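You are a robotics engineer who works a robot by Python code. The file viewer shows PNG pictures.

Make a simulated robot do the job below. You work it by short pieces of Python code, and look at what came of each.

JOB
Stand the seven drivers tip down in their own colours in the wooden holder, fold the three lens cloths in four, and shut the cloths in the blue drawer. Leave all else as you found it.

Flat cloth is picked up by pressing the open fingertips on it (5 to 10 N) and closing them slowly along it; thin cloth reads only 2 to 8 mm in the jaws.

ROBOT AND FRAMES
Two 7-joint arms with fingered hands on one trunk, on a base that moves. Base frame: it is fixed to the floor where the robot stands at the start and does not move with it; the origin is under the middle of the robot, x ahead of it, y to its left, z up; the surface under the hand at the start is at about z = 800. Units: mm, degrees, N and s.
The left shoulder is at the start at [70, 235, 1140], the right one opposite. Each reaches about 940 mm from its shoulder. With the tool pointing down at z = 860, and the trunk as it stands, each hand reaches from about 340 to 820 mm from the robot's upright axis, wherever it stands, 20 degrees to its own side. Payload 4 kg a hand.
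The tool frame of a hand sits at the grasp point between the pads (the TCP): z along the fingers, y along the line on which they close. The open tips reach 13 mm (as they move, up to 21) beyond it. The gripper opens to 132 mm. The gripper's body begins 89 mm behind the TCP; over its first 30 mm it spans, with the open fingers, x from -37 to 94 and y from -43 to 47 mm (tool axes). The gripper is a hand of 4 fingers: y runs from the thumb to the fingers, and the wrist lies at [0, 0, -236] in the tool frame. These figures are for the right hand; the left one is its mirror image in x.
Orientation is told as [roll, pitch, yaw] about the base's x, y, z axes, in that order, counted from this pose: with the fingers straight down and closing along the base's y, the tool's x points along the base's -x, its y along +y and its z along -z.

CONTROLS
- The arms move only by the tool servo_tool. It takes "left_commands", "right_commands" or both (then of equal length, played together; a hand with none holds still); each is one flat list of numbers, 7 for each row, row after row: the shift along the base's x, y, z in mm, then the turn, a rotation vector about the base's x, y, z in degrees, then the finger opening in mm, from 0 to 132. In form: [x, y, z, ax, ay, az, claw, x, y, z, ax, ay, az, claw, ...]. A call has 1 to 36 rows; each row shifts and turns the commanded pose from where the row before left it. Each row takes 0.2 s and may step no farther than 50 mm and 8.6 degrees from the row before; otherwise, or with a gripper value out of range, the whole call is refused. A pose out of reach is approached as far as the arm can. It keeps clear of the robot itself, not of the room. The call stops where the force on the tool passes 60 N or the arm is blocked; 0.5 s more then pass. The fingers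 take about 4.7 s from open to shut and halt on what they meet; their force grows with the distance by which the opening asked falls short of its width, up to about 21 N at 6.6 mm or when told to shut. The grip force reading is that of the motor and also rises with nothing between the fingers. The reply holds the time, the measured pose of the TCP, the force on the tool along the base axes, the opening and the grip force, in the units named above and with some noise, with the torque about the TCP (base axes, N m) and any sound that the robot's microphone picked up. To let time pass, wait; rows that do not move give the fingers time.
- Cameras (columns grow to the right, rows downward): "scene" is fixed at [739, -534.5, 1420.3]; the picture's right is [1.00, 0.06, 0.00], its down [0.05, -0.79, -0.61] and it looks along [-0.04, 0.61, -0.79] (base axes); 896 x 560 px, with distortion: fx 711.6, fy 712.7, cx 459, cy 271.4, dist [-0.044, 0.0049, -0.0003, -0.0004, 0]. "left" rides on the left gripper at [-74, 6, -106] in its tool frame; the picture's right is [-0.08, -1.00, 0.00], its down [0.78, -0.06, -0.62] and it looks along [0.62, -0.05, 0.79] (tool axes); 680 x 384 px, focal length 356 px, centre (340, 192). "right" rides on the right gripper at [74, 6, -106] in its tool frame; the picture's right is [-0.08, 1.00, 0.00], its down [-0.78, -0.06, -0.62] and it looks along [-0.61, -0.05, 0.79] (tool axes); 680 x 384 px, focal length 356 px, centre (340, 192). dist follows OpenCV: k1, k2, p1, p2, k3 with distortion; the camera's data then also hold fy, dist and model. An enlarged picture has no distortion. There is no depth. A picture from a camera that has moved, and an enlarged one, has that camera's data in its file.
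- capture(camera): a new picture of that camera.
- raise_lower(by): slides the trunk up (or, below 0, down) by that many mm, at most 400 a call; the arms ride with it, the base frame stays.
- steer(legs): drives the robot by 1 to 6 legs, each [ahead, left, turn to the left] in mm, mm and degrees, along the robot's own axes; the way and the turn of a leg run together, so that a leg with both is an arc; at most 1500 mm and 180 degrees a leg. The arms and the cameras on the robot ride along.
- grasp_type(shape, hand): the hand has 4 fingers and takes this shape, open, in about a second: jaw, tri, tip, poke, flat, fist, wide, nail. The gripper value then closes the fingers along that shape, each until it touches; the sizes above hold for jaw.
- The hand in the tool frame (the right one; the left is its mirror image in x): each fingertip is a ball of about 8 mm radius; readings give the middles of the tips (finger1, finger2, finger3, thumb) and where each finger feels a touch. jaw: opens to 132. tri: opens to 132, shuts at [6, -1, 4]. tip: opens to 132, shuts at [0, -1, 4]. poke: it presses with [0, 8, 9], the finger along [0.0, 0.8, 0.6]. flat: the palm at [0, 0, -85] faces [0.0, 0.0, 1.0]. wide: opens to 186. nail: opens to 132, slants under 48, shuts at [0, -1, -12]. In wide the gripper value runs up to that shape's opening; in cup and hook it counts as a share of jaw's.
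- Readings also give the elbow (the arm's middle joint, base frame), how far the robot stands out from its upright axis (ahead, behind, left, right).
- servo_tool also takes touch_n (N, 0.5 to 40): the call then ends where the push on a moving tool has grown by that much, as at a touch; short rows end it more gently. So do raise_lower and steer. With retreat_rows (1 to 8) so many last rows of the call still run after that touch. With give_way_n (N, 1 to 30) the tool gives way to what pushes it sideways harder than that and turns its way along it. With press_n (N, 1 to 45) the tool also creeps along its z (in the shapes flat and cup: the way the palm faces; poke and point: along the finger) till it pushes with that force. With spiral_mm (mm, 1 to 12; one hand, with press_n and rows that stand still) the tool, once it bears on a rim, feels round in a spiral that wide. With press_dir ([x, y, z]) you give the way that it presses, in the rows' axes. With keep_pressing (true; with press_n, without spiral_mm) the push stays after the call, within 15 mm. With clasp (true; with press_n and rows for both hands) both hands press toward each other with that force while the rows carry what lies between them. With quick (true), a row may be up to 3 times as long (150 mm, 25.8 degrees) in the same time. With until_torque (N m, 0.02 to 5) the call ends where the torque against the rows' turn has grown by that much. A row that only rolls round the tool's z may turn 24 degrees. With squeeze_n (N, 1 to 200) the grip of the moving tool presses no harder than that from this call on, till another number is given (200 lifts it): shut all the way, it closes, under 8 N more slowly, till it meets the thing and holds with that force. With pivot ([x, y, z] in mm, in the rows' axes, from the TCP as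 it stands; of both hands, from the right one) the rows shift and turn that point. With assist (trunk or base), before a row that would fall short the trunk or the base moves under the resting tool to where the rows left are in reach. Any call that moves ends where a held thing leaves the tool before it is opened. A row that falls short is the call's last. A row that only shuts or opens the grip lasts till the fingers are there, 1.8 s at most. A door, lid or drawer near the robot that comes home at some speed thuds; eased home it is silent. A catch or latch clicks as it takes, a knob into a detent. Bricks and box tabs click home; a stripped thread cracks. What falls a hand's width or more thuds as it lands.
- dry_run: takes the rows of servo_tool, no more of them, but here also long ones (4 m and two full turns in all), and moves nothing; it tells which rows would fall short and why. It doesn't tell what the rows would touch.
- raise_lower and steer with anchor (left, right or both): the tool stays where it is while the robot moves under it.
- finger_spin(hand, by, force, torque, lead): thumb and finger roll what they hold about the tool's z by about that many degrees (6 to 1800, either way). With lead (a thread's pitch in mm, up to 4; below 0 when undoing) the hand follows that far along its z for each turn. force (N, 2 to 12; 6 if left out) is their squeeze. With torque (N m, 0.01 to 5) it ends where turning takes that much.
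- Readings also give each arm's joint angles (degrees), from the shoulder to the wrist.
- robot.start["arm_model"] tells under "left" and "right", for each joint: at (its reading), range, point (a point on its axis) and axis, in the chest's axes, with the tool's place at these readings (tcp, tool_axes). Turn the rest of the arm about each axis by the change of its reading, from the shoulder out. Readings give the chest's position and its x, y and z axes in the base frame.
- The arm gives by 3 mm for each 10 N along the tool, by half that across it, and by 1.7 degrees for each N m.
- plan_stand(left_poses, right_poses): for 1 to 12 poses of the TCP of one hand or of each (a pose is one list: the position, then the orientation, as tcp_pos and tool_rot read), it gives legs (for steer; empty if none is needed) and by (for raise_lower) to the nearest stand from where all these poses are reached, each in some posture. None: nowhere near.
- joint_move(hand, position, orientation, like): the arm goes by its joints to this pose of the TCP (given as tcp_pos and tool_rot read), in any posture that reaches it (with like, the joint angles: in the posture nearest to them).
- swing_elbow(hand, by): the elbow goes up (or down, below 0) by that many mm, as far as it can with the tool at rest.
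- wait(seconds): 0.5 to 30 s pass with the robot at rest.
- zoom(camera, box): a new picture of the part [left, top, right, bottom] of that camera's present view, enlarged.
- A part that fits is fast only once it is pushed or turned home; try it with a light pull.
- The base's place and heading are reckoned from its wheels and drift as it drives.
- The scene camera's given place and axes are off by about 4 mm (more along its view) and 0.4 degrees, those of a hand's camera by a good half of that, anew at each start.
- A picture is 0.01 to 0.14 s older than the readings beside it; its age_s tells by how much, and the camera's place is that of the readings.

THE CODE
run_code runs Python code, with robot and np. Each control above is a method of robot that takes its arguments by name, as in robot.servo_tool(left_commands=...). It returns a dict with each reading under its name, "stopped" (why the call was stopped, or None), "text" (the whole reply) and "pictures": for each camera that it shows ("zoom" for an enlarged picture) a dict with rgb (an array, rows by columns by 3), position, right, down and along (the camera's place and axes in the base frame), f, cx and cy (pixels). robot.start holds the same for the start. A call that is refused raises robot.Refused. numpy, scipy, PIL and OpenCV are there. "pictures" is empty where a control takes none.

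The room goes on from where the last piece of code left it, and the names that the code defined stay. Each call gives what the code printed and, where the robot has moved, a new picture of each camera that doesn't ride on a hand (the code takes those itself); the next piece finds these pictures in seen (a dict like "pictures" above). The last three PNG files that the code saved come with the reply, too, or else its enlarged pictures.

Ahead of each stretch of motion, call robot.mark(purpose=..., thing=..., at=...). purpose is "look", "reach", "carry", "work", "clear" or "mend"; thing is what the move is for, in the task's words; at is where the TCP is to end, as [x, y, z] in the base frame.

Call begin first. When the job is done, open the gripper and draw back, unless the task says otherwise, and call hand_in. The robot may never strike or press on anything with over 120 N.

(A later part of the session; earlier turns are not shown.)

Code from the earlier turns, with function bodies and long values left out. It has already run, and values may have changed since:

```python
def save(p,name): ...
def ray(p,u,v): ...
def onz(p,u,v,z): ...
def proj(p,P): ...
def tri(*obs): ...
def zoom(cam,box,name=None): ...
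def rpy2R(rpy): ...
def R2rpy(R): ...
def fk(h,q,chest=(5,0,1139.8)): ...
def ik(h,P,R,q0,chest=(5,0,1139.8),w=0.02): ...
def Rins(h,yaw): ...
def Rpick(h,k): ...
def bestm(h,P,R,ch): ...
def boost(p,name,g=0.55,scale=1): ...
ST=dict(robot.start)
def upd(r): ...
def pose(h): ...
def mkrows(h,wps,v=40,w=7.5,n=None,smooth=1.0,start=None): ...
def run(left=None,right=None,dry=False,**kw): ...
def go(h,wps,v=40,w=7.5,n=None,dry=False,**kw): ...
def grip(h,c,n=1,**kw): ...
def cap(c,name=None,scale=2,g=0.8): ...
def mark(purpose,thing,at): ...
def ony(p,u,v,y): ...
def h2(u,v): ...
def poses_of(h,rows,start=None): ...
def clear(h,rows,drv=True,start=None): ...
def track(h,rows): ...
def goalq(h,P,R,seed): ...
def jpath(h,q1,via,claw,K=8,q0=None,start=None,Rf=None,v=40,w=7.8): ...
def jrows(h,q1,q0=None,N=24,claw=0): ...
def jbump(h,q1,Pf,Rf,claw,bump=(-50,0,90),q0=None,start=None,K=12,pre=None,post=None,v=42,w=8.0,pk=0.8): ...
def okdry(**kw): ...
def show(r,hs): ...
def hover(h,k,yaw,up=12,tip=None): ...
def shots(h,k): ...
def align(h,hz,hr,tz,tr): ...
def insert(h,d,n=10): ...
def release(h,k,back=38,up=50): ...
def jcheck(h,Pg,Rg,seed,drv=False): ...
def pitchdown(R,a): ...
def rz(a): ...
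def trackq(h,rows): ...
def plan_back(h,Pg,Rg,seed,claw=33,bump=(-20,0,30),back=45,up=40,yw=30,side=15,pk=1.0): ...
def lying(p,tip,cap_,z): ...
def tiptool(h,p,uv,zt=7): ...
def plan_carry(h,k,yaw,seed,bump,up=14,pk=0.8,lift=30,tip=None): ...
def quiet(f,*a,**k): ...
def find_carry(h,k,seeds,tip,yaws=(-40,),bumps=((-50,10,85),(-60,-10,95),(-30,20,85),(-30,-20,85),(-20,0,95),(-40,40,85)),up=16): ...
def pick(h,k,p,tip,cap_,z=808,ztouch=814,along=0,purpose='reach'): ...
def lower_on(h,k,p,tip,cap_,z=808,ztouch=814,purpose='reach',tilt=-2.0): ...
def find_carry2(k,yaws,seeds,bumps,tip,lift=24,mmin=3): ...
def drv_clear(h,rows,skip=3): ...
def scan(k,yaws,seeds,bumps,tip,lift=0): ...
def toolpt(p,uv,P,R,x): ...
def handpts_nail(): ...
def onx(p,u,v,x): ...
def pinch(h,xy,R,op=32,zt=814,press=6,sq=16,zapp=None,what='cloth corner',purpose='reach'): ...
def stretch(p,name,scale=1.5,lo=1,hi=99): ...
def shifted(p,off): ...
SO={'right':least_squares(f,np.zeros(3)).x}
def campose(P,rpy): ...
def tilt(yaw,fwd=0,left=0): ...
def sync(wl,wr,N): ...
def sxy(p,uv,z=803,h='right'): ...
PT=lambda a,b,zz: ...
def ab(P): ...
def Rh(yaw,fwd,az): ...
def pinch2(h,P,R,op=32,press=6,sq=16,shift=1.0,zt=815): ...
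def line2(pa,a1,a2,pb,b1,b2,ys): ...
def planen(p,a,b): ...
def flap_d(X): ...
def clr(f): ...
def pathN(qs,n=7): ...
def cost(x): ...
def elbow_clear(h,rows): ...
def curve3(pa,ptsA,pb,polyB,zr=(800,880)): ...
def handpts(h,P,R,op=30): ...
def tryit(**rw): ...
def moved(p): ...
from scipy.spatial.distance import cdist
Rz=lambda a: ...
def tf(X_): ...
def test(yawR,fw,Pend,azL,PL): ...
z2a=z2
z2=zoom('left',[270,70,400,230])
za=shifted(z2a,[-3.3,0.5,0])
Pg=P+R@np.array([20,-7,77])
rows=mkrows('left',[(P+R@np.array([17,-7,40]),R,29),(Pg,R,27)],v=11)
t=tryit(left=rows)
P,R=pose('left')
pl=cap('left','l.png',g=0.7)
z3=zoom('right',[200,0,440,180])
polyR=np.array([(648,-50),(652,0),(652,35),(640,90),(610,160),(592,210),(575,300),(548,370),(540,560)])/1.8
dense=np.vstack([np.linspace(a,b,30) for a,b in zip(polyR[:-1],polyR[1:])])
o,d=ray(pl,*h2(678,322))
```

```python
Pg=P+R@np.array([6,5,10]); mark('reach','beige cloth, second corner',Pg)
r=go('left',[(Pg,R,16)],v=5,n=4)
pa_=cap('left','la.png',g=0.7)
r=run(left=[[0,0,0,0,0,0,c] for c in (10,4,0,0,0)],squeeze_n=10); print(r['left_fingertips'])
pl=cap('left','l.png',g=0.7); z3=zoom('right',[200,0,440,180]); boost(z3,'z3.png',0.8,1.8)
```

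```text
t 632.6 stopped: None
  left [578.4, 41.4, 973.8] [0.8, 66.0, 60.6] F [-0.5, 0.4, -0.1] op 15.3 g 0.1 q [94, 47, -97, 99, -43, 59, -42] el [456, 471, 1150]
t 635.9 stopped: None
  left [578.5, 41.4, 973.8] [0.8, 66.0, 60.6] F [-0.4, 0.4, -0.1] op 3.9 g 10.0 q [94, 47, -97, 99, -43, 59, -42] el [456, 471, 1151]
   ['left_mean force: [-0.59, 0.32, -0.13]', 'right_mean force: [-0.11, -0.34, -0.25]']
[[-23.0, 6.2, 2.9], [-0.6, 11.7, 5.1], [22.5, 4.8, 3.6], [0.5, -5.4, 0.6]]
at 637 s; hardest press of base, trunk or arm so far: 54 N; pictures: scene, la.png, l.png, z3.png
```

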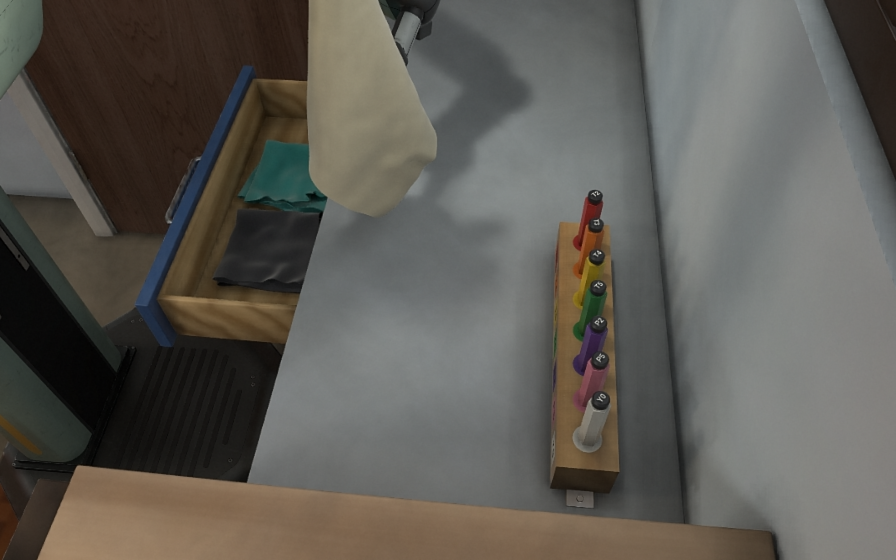

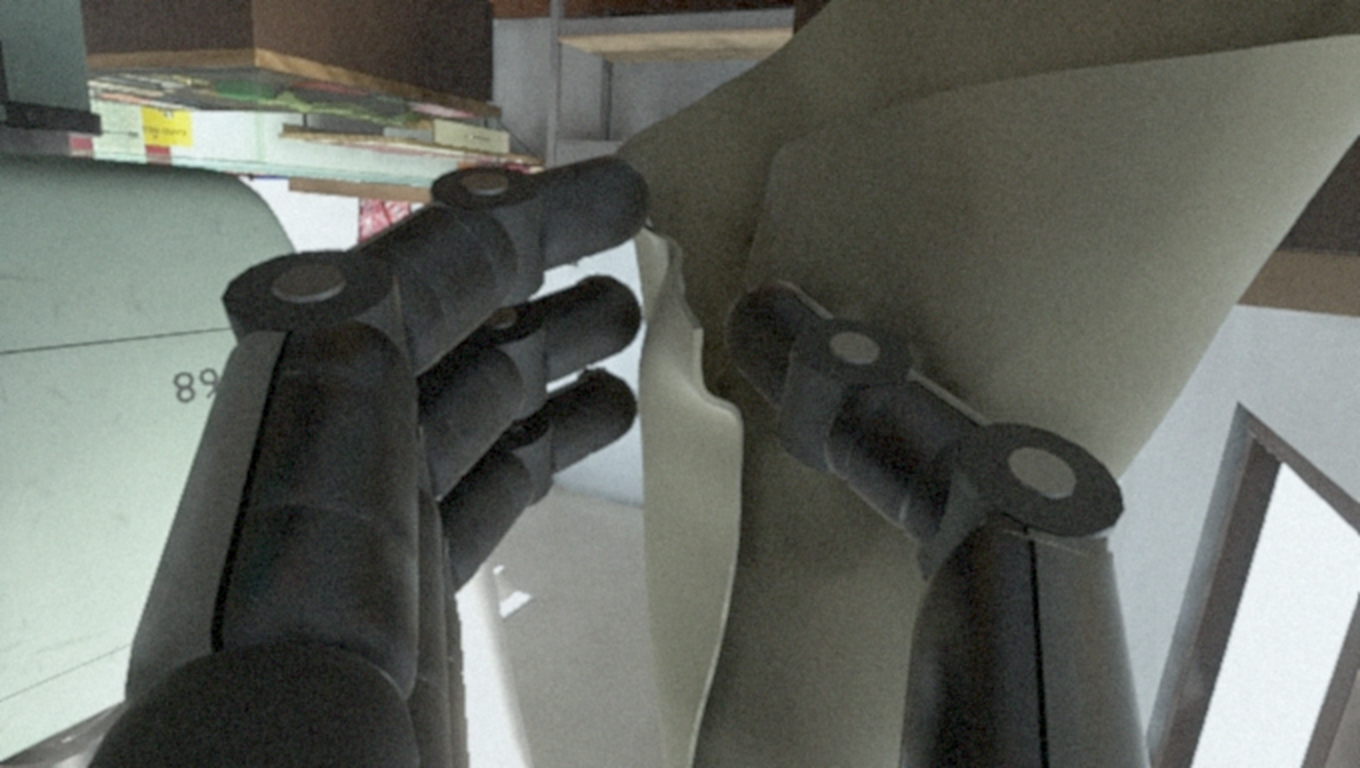

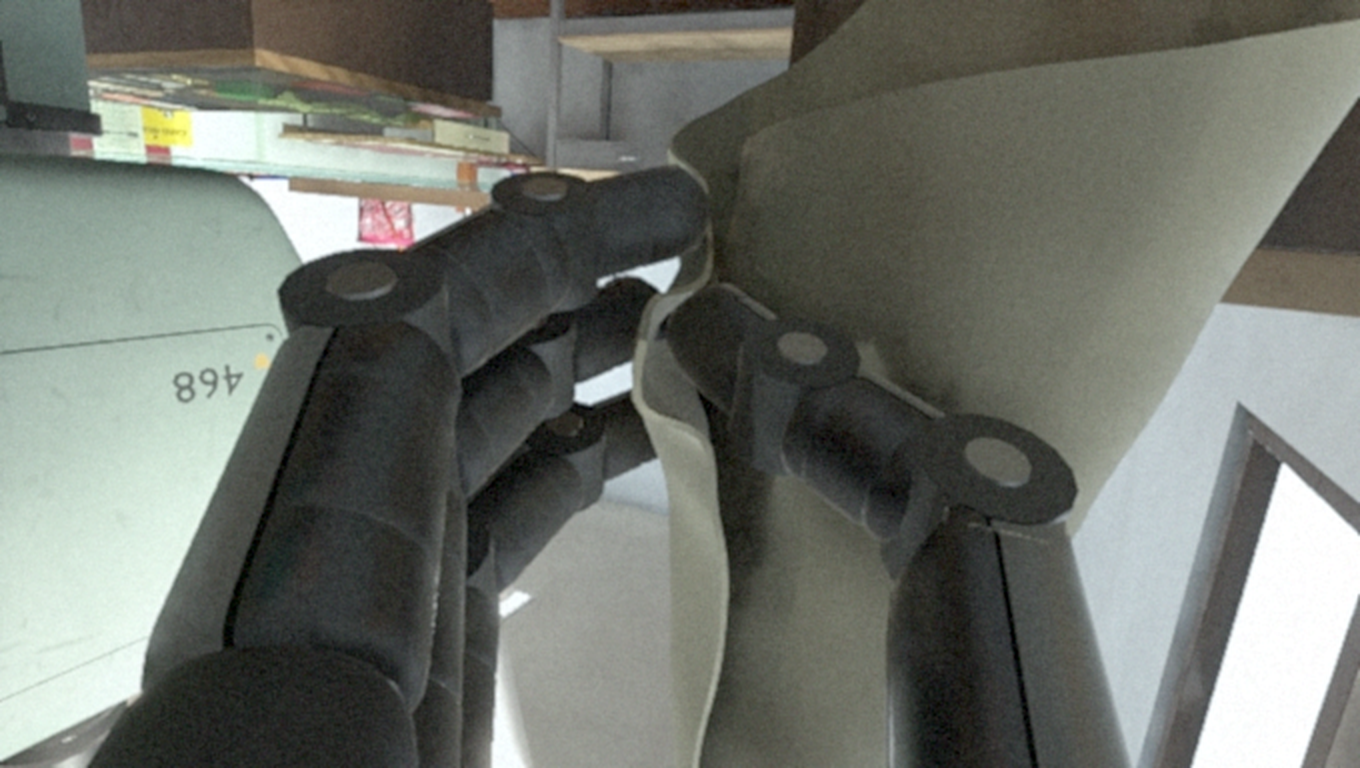

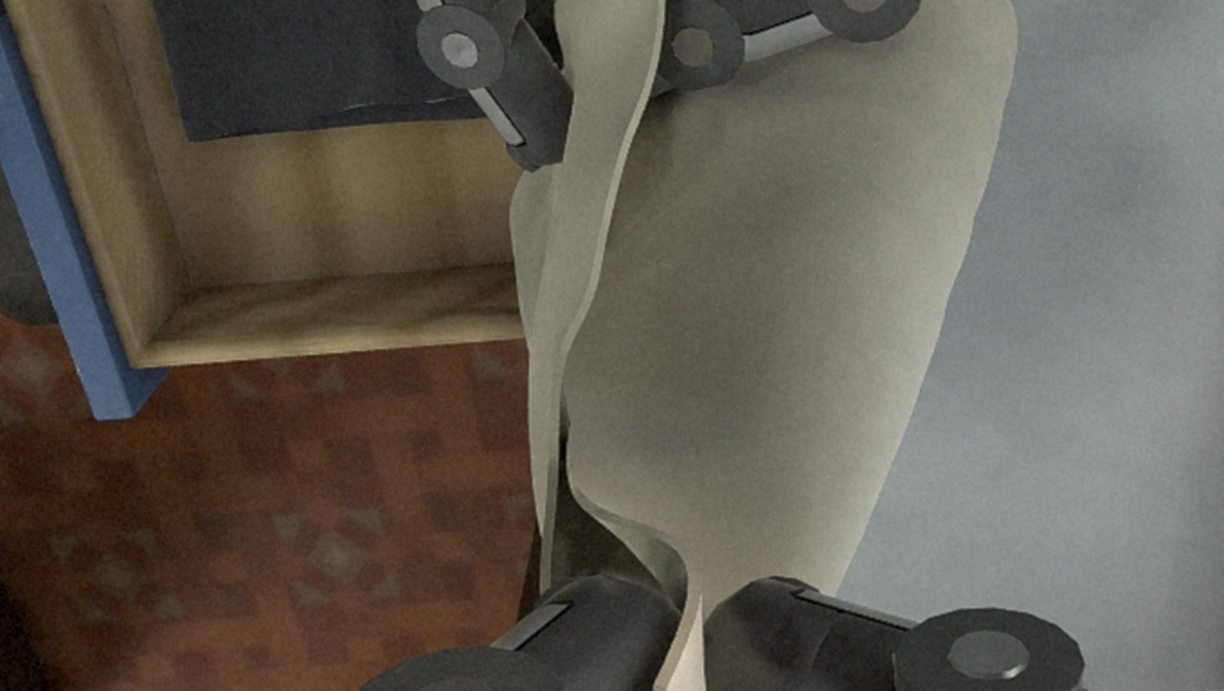

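```python
wl=[([600,85,985],Rz(-20)@tilt(90,3,-54),0),([660,165,1030],Rz(-8)@tilt(90,12,-28),0),([735,212,1085],Rh(90,22,0),0)]
wr=[([630,12,1150],tilt(208,6),0),([685,8,1115],tilt(149,14),0),([735,12,1085],Rh(90,22,0),0)]
rw=sync(wl,wr,25); t=tryit(**rw); print(t); c=min(elbow_clear('left',rw['left']),elbow_clear('right',rw['right']))
pa=poses_of('left',rw['left']); pb=poses_of('right',rw['right'])
print([int(np.linalg.norm(a[0]-b[0])) for a,b in zip(pa,pb)]); dm=[int(cdist(handpts('left',*a,0),handpts('right',*b,0)).min()) for a,b in zip(pa,pb)]; print(dm)
if t=='OK' and c>20 and min(dm)>55:
    mark('work','beige cloth, spread it',wl[-1][0]); r=run(**rw); robot.wait(seconds=0.6)
    pl=cap('left','l.png',g=0.8); pr=cap('right','r.png',g=0.8)
```

```text
left max step 16.1 4.2
right max step 9.4 7.7
OK
elbow: flap 698 left wall 30 q end [ 132.   35. -109.   95.  -81.   15.  -31.] [ 424.  417. 1332.]
elbow: flap 260 left wall 729 q end [ 134.    4. -113.   81.  -72.   25.  -13.] [ 451. -225. 1371.]
[193, 193, 192, 190, 188, 187, 185, 183, 182, 180, 178, 177, 176, 176, 178, 179, 181, 183, 185, 188, 190, 193, 196, 198, 200]
[91, 91, 93, 96, 100, 100, 100, 101, 99, 98, 97, 95, 92, 93, 97, 102, 107, 103, 94, 87, 80, 75, 71, 68, 68]
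t 645.3 stopped: None
  left [734.5, 212.4, 1084.6] [-22.1, 0.0, 90.1] F [-0.2, 0.1, 0.1] op 0.0 g 10.0 q [140, 33, -121, 99, -72, 21, -27] el [402, 408, 1364]
  right [735.0, 12.3, 1085.0] [-21.7, 0.1, 90.4] F [-0.3, -0.3, -0.1] op 6.2 g 12.2 q [135, 4, -114, 83, -71, 26, -12] el [445, -226, 1377]
at 647 s; hardest press of base, trunk or arm so far: 54 N; pictures: scene, l.png, r.png
```

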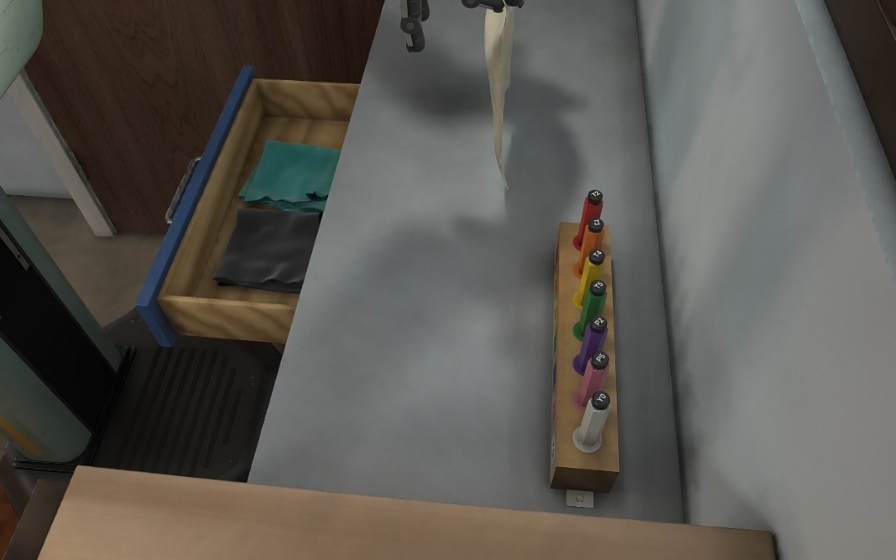

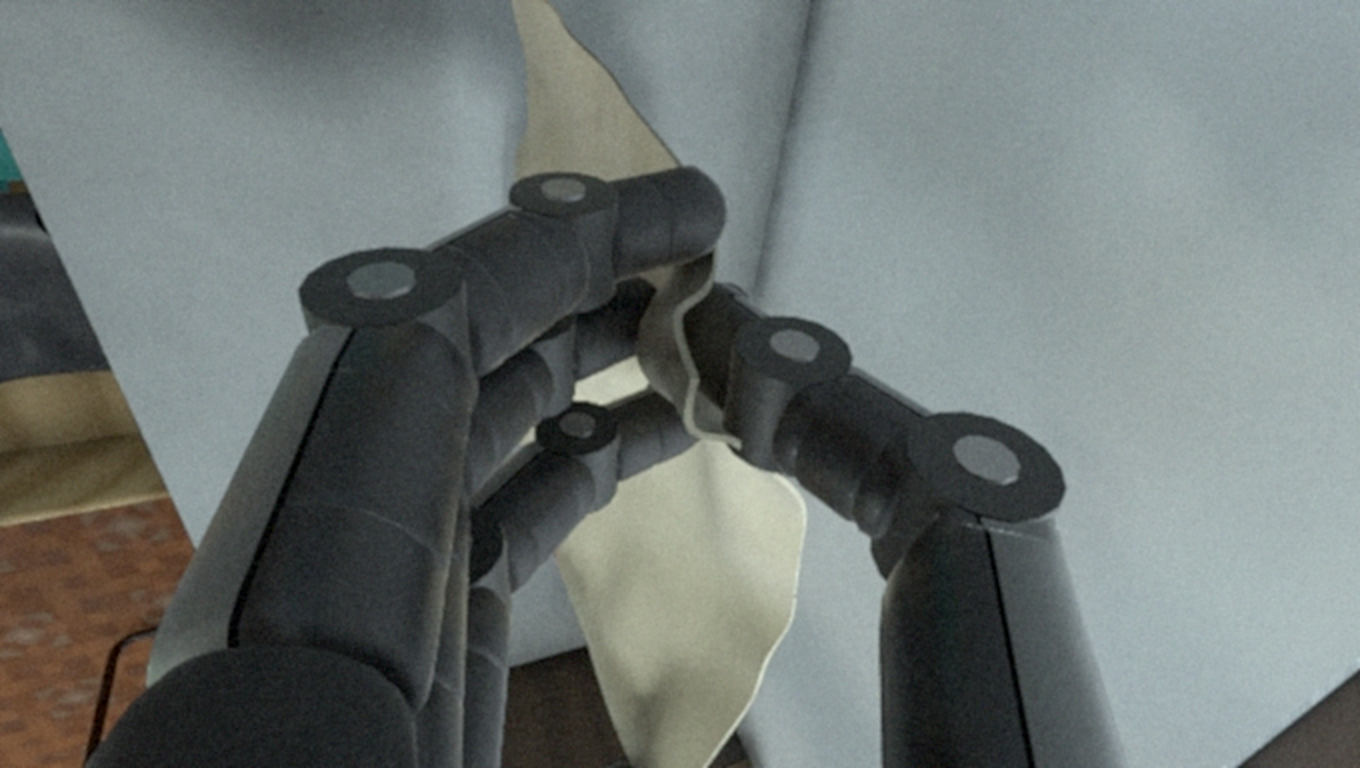

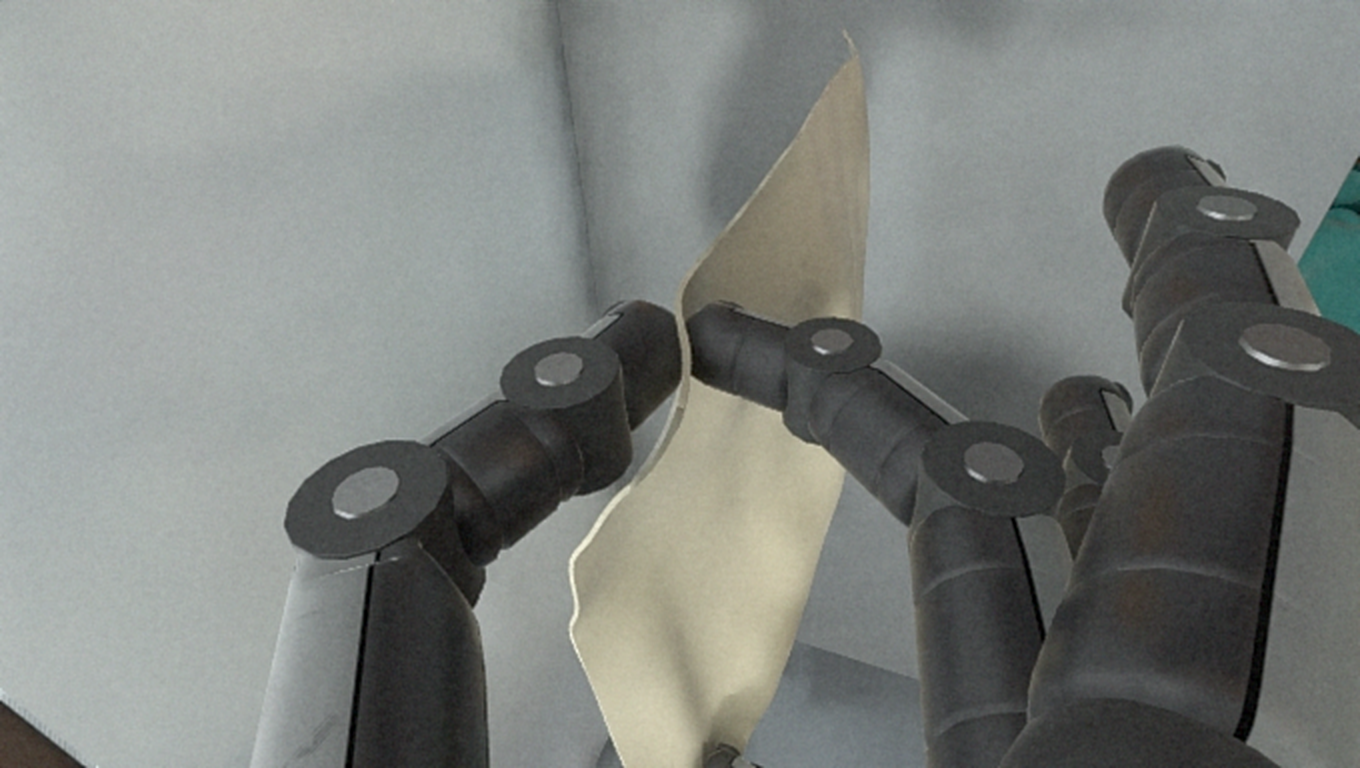

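```python
print(tri((pr,*h2(845,32)),(shifted(seen['scene'],SO['right']),508,191)))
path=[(752,1052,22,102),(735,1025,22,104),(690,985,20,105),(635,935,17,105),(580,895,12,105),(525,874,8,105)]
yc=112
wl=[([x,yc+d,z_],Rh(90,f,0),0) for x,z_,f,d in path]; wr=[([x,yc-d,z_],Rh(90,f,0),0) for x,z_,f,d in path]
rw=sync(wl,wr,24); t=tryit(**rw); print(t); c=min(elbow_clear('left',rw['left']),elbow_clear('right',rw['right']))
if c>20 and t=='OK':
    mark('work','beige cloth, lay it flat',[525,217,874]); r=run(**rw); robot.wait(seconds=0.5)
    pl=cap('left','l.png',g=0.8); pr=cap('right','r.png',g=0.8); z=zoom('scene',[280,30,520,250]); boost(z,'z.png',0.8,1.4)
```

```text
(array([751.08,  11.59, 855.24]), [1.88, 1.88])
left max step 20.7 1.4
right max step 20.7 1.4
OK
elbow: flap 706 left wall 73 q end [ 129.   45. -126.  139.  -65.    5.   -2.] [ 409.  470. 1290.]
elbow: flap 224 left wall 764 q end [ 120.    9. -110.  122.  -64.   10.   22.] [ 499. -252. 1302.]
t 651.7 stopped: None
  left [524.3, 217.1, 873.8] [-8.2, -0.1, 89.8] F [-0.1, -0.2, -0.1] op 0.0 g 9.7 q [129, 46, -126, 140, -66, 4, -1] el [410, 471, 1289]
  right [524.6, 5.9, 874.1] [-8.1, -0.4, 89.6] F [-0.1, -0.2, 0.1] op 6.2 g 12.2 q [120, 9, -110, 123, -65, 9, 23] el [498, -256, 1302]
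at 654 s; hardest press of base, trunk or arm so far: 54 N; pictures: scene, l.png, r.png, z.png
```

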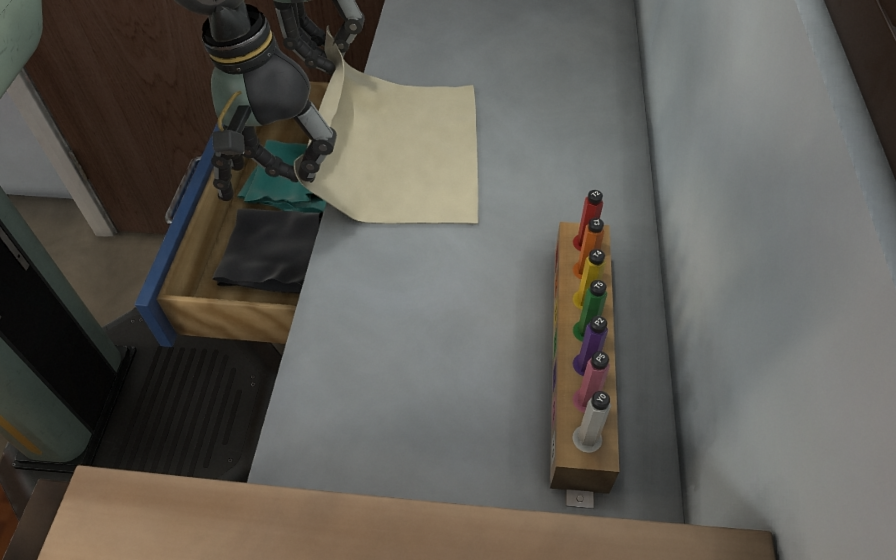

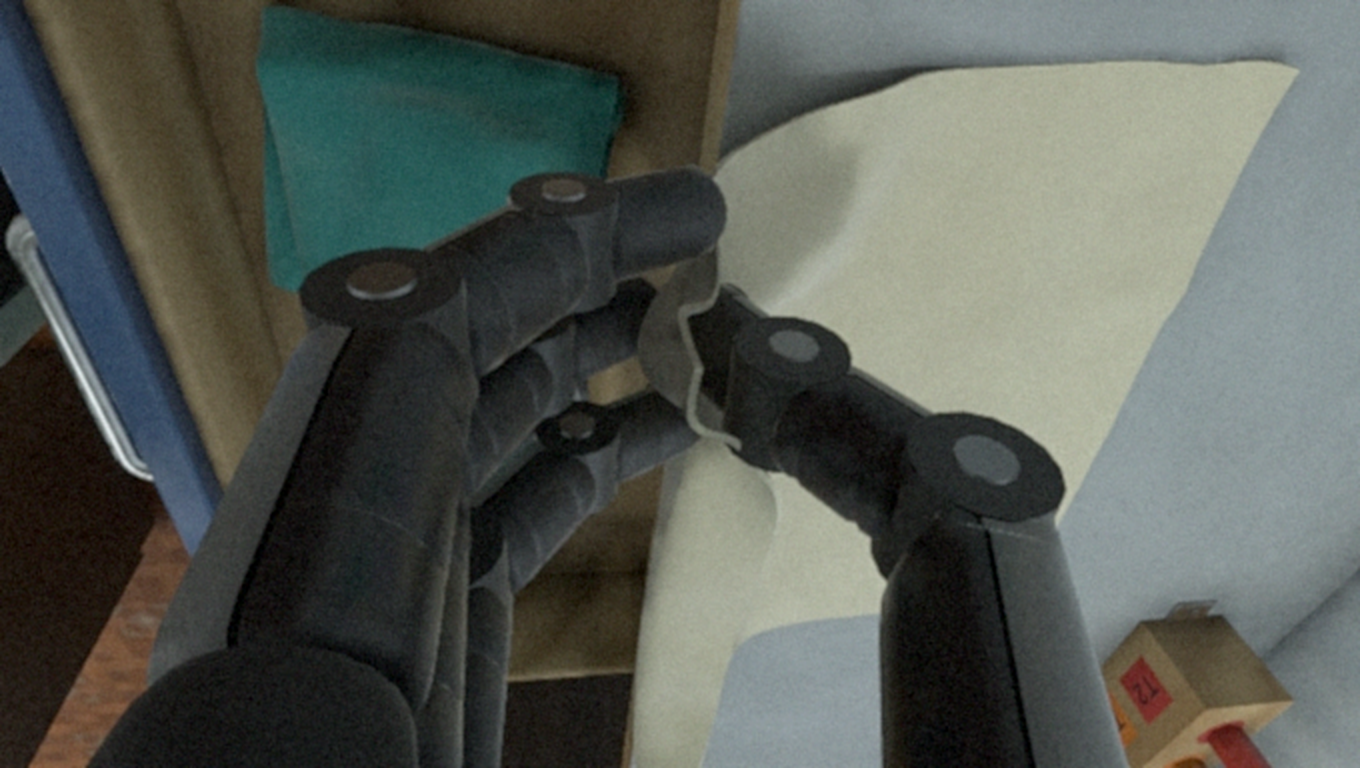

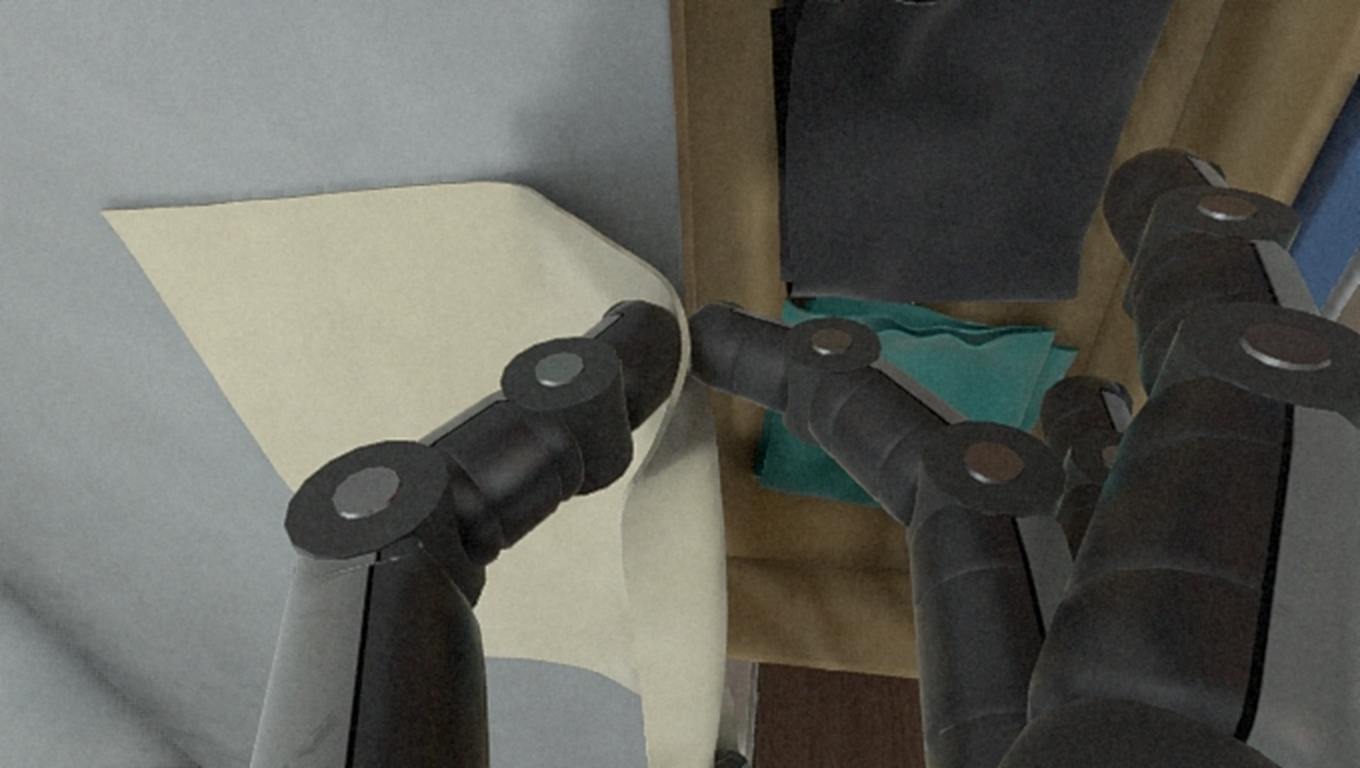

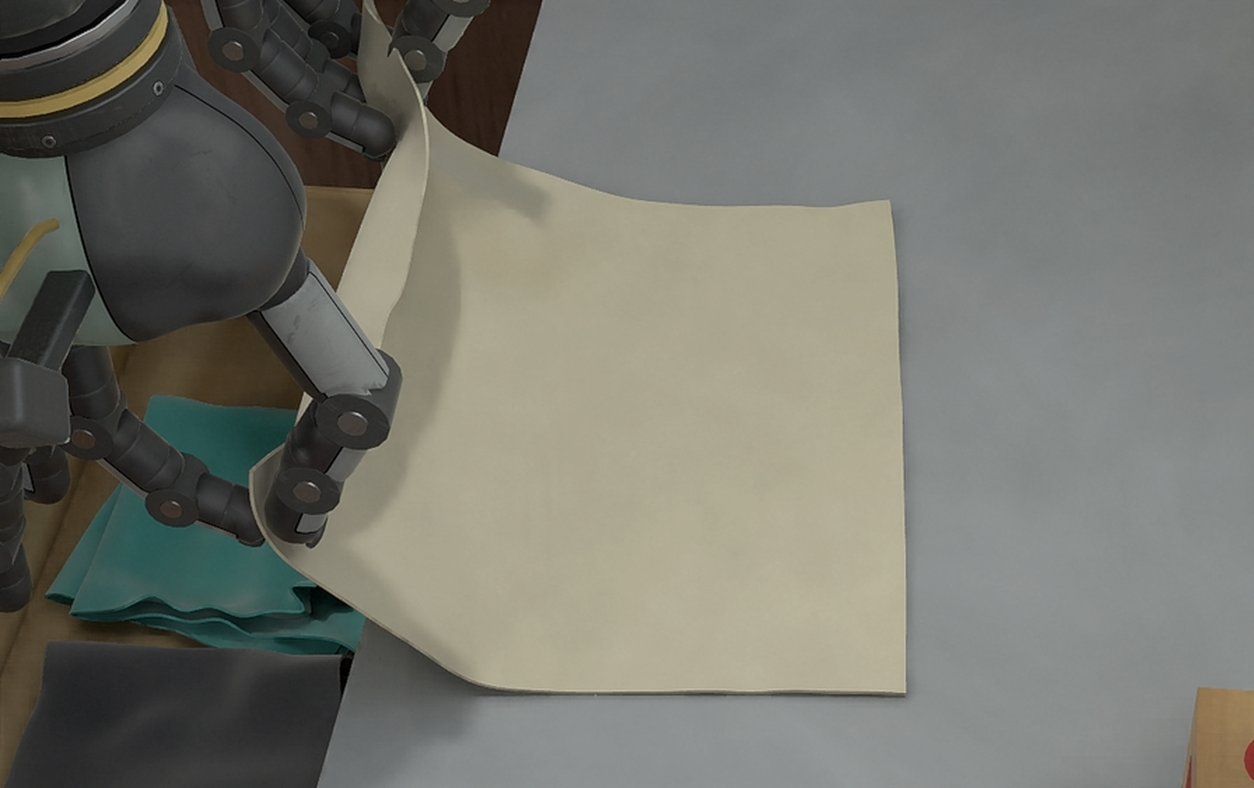

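```python
A=onz(pr,*h2(102,211),803); B=onz(pl,*h2(1298,70),804); print('R far',A,sxy(z,(906/1.4,693/1.4)),'L far',B,sxy(z,(890/1.4,201/1.4),804,h='left'))
A2=onz(pr,*h2(480,182),803); B2=onz(pl,*h2(1000,66),803); print('R side',A2,'L side',B2,np.linalg.norm(A-B))
print(np.degrees(np.arctan2(A[1]-A2[1],A[0]-A2[0])),np.degrees(np.arctan2(B[1]-B2[1],B[0]-B2[0])),np.degrees(np.arctan2(A[0]-B[0],B[1]-A[1])))
```

```text
R far [714.32  10.84 803.  ] [717.4    8.12 803.  ] L far [697.01 253.07 804.  ] [699.32 258.12 804.  ]
R side [590.42   4.84 803.  ] L side [612.7  250.67 803.  ] 242.85457239517356
2.770680359883347 1.632505242040805 4.08794388203412
at 654 s; hardest press of base, trunk or arm so far: 54 N; pictures: none, as the robot has not moved
```

```python
th=np.radians(3.4); D=np.array([715,10,0]); u=np.array([np.cos(th),np.sin(th),0]); n=np.array([-np.sin(th),np.cos(th),0])
print(ab(pose('left')[0]),ab(pose('right')[0]))
wl=[(PT(-155,222,893),Rh(90,6,1),0),(PT(-124,224,901),Rh(90,4,2),0),(PT(-86,225,866),Rh(90,2,3.4),0),(PT(-52,225,833),Rh(90,0,3.4),0)]
wr=[(PT(-160,9,895),Rh(90,6,1),0),(PT(-124,10,905),Rh(90,4,2),0),(PT(-84,11,868),Rh(90,2,3.4),0),(PT(-47,11,834),Rh(90,0,3.4),0)]
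rw=sync(wl,wr,18); t=tryit(**rw); print(t); c=min(elbow_clear('left',rw['left']),elbow_clear('right',rw['right']))
if c>20 and t=='OK':
    mark('work','beige cloth, first fold',wl[-1][0]); r=run(**rw); robot.wait(seconds=0.5)
    pl=cap('left','l.png',g=0.8); pr=cap('right','r.png',g=0.8); z=zoom('scene',[320,30,560,250]); boost(z,'z.png',0.8,1.4)
```

```text
[-178.1  218. ] [-190.3    7.2]
left max step 14.9 0.6
right max step 15.7 0.6
OK
elbow: flap 685 left wall 72 q end [ 118.   35. -130.  104.  -62.   17.  -21.] [ 466.  420. 1261.]
elbow: flap 216 left wall 753 q end [ 112.    2. -122.   84.  -61.   25.  -10.] [ 521. -210. 1253.]
t 659.1 stopped: None
  left [649.8, 230.8, 833.2] [-0.3, 0.3, 93.4] F [-0.2, -0.3, 0.0] op 0.0 g 10.1 q [116, 37, -126, 106, -65, 14, -21] el [465, 430, 1252]
  right [668.3, 18.7, 833.4] [-0.3, 0.2, 93.7] F [-0.1, 0.2, 0.0] op 6.2 g 12.2 q [112, 2, -121, 85, -61, 24, -10] el [520, -213, 1254]
at 660 s; hardest press of base, trunk or arm so far: 54 N; pictures: scene, l.png, r.png, z.png
```

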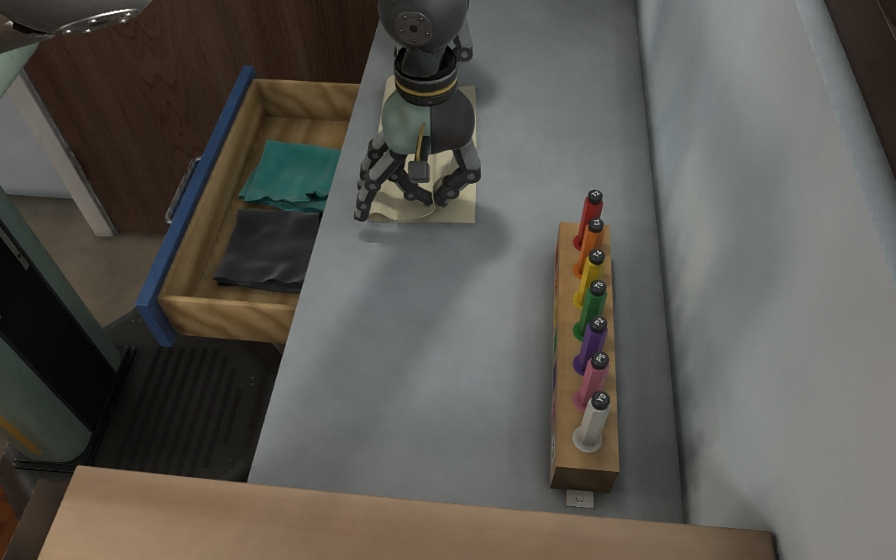

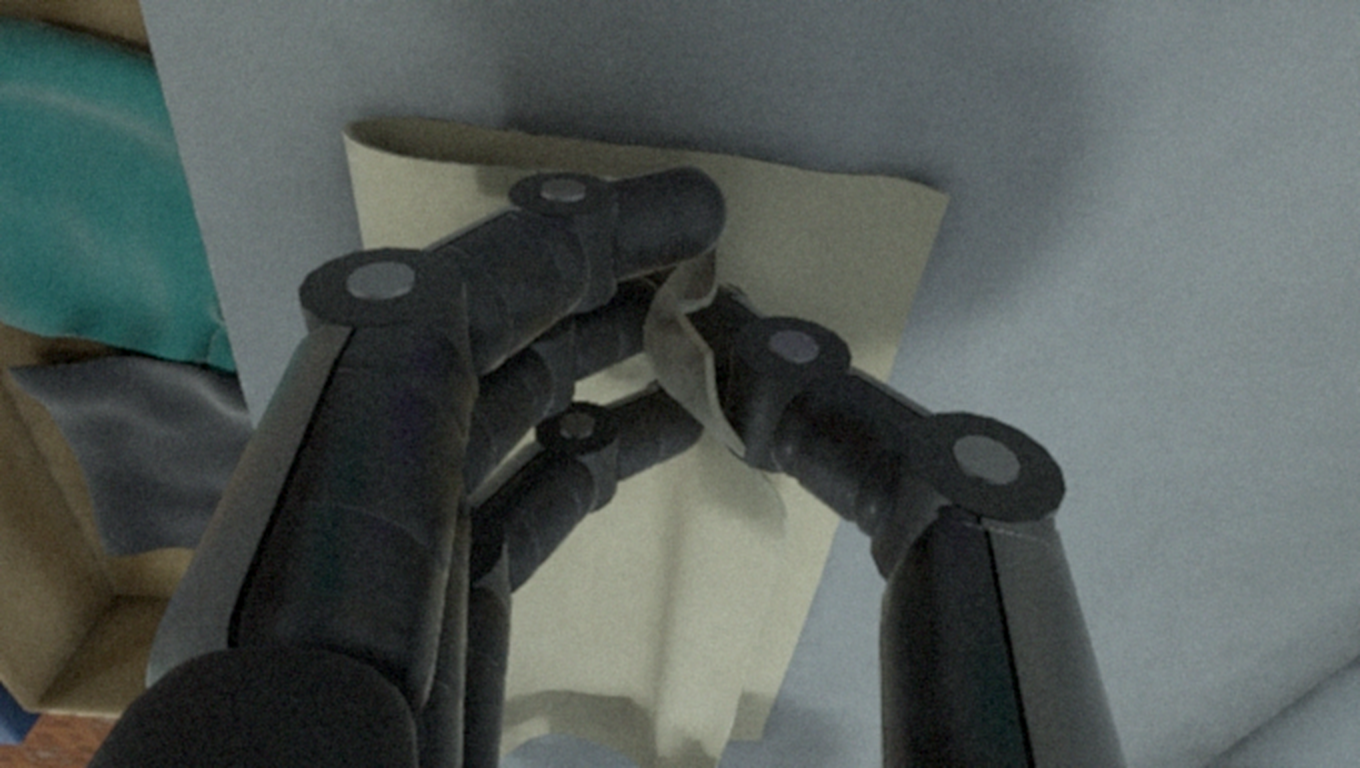

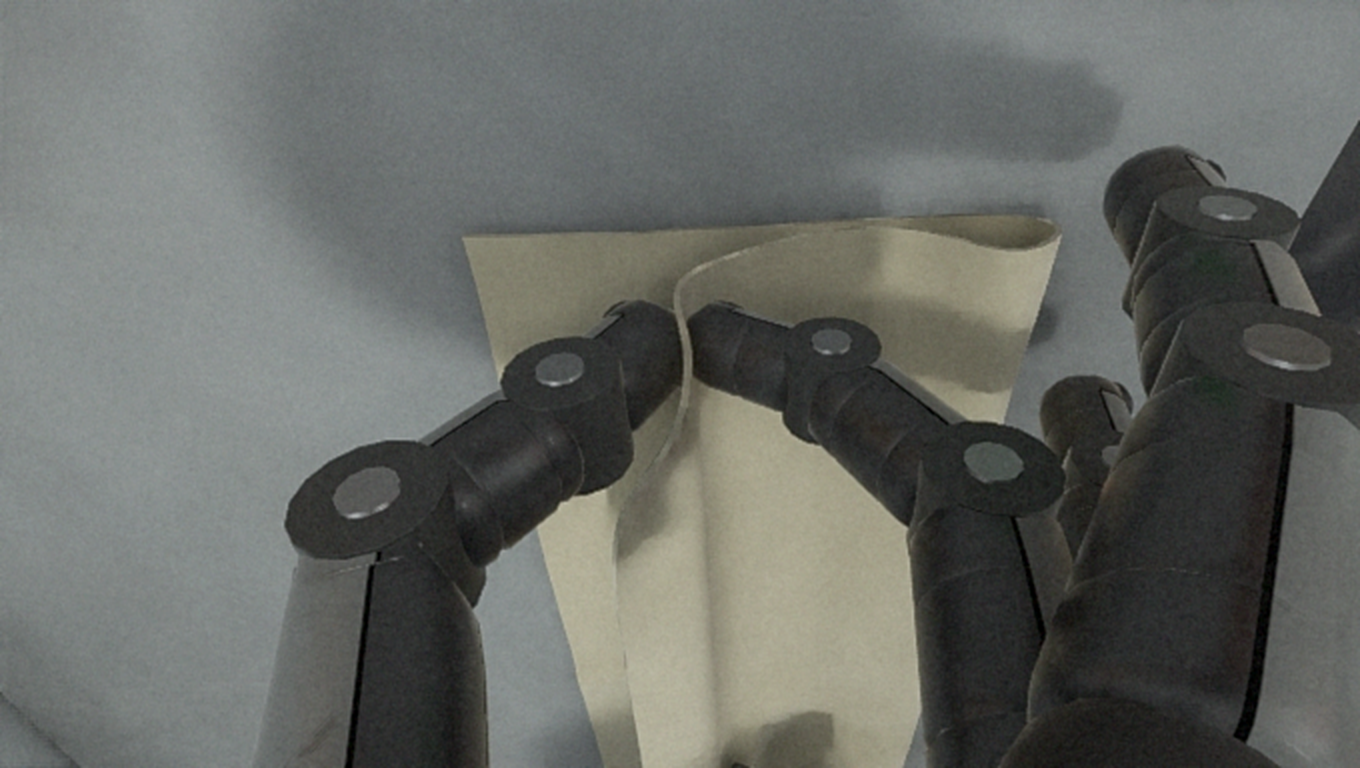

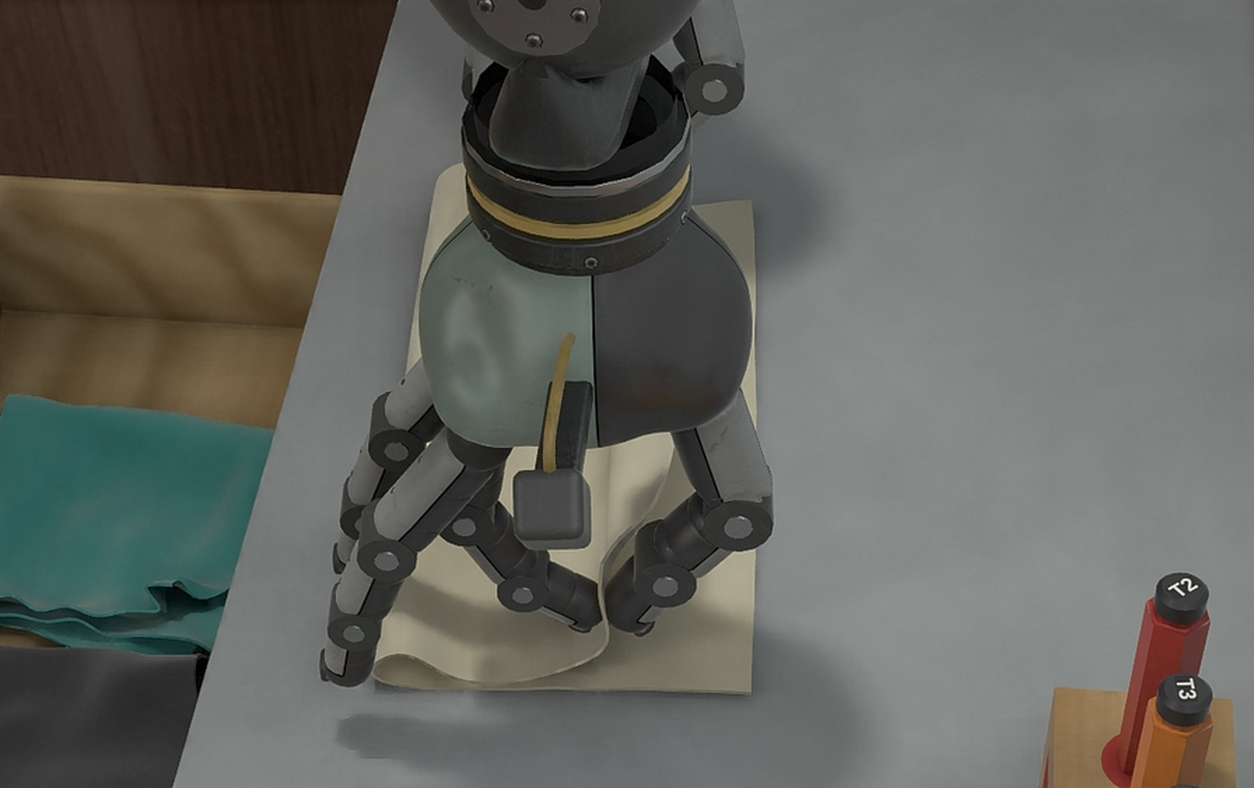

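```python
print('R',ab(onz(pr,*h2(463,237),802.5)),ab(onz(pr,*h2(1061,232),808)),ab(onz(pr,*h2(880,224),806)))
print('L',ab(onz(pl,*h2(949,196),803)),ab(onz(pl,*h2(344,130),809)),ab(onz(pl,*h2(500,165),810)))
print([ab(sxy(z,uv,zz)) for uv,zz in (((751/1.4,693/1.4),802.5),((375/1.4,668/1.4),808),((436/1.4,180/1.4),809),((752/1.4,201/1.4),803))])
```

```text
R [-0.2  3.3] [-122.3    8.2] [-86.5   4.8]
L [  1.2 244.7] [-114.2  251.2] [-86.5 247.2]
[array([-1.4, -1.6]), array([-123. ,    3.8]), array([-119.8,  254.4]), array([  1.4, 249.8])]
at 660 s; hardest press of base, trunk or arm so far: 54 N; pictures: none, as the robot has not moved
```

```python
Rf=Rh(90,0,3.4)
wl=[(PT(-45,225,823.5),Rf,0)]; wr=[(PT(-35,10,825.5),Rf,0)]
mark('work','beige cloth, first fold',wl[-1][0]); r=run(**sync(wl,wr,4))
rows=[list(u*2.8+np.array([0,0,-0.3]))+[0,0,0,c] for c in (6,12,18,24,30,36)]
mark('clear','beige cloth, let go of the corners',PT(-28,225,822)); r=run(left=rows,right=rows)
pl=cap('left','l.png',g=0.8); pr=cap('right','r.png',g=0.8)
```

```text
left max step 4.1 0.1
right max step 4.7 0.2
t 660.9 stopped: None
  left [657.0, 232.8, 823.1] [0.2, -0.1, 93.4] F [-0.2, -0.3, -0.1] op 0.0 g 9.8 q [115, 36, -127, 103, -65, 15, -22] el [471, 424, 1246]
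  right [678.2, 17.9, 826.0] [0.4, -0.2, 93.2] F [-0.2, 0.4, -0.2] op 6.2 g 12.3 q [111, 1, -122, 82, -61, 25, -12] el [523, -209, 1246]
t 662.6 stopped: None
  left [674.2, 233.3, 821.1] [0.3, -0.1, 93.4] F [0.0, 0.3, 0.2] op 31.2 g 0.0 q [114, 34, -127, 99, -65, 16, -24] el [478, 416, 1243]
  right [695.4, 18.9, 823.5] [0.4, -0.1, 93.2] F [-0.4, -0.2, 0.0] op 34.6 g 0.2 q [110, -1, -123, 77, -61, 27, -14] el [524, -200, 1241]
at 663 s; hardest press of base, trunk or arm so far: 54 N; pictures: scene, l.png, r.png
```

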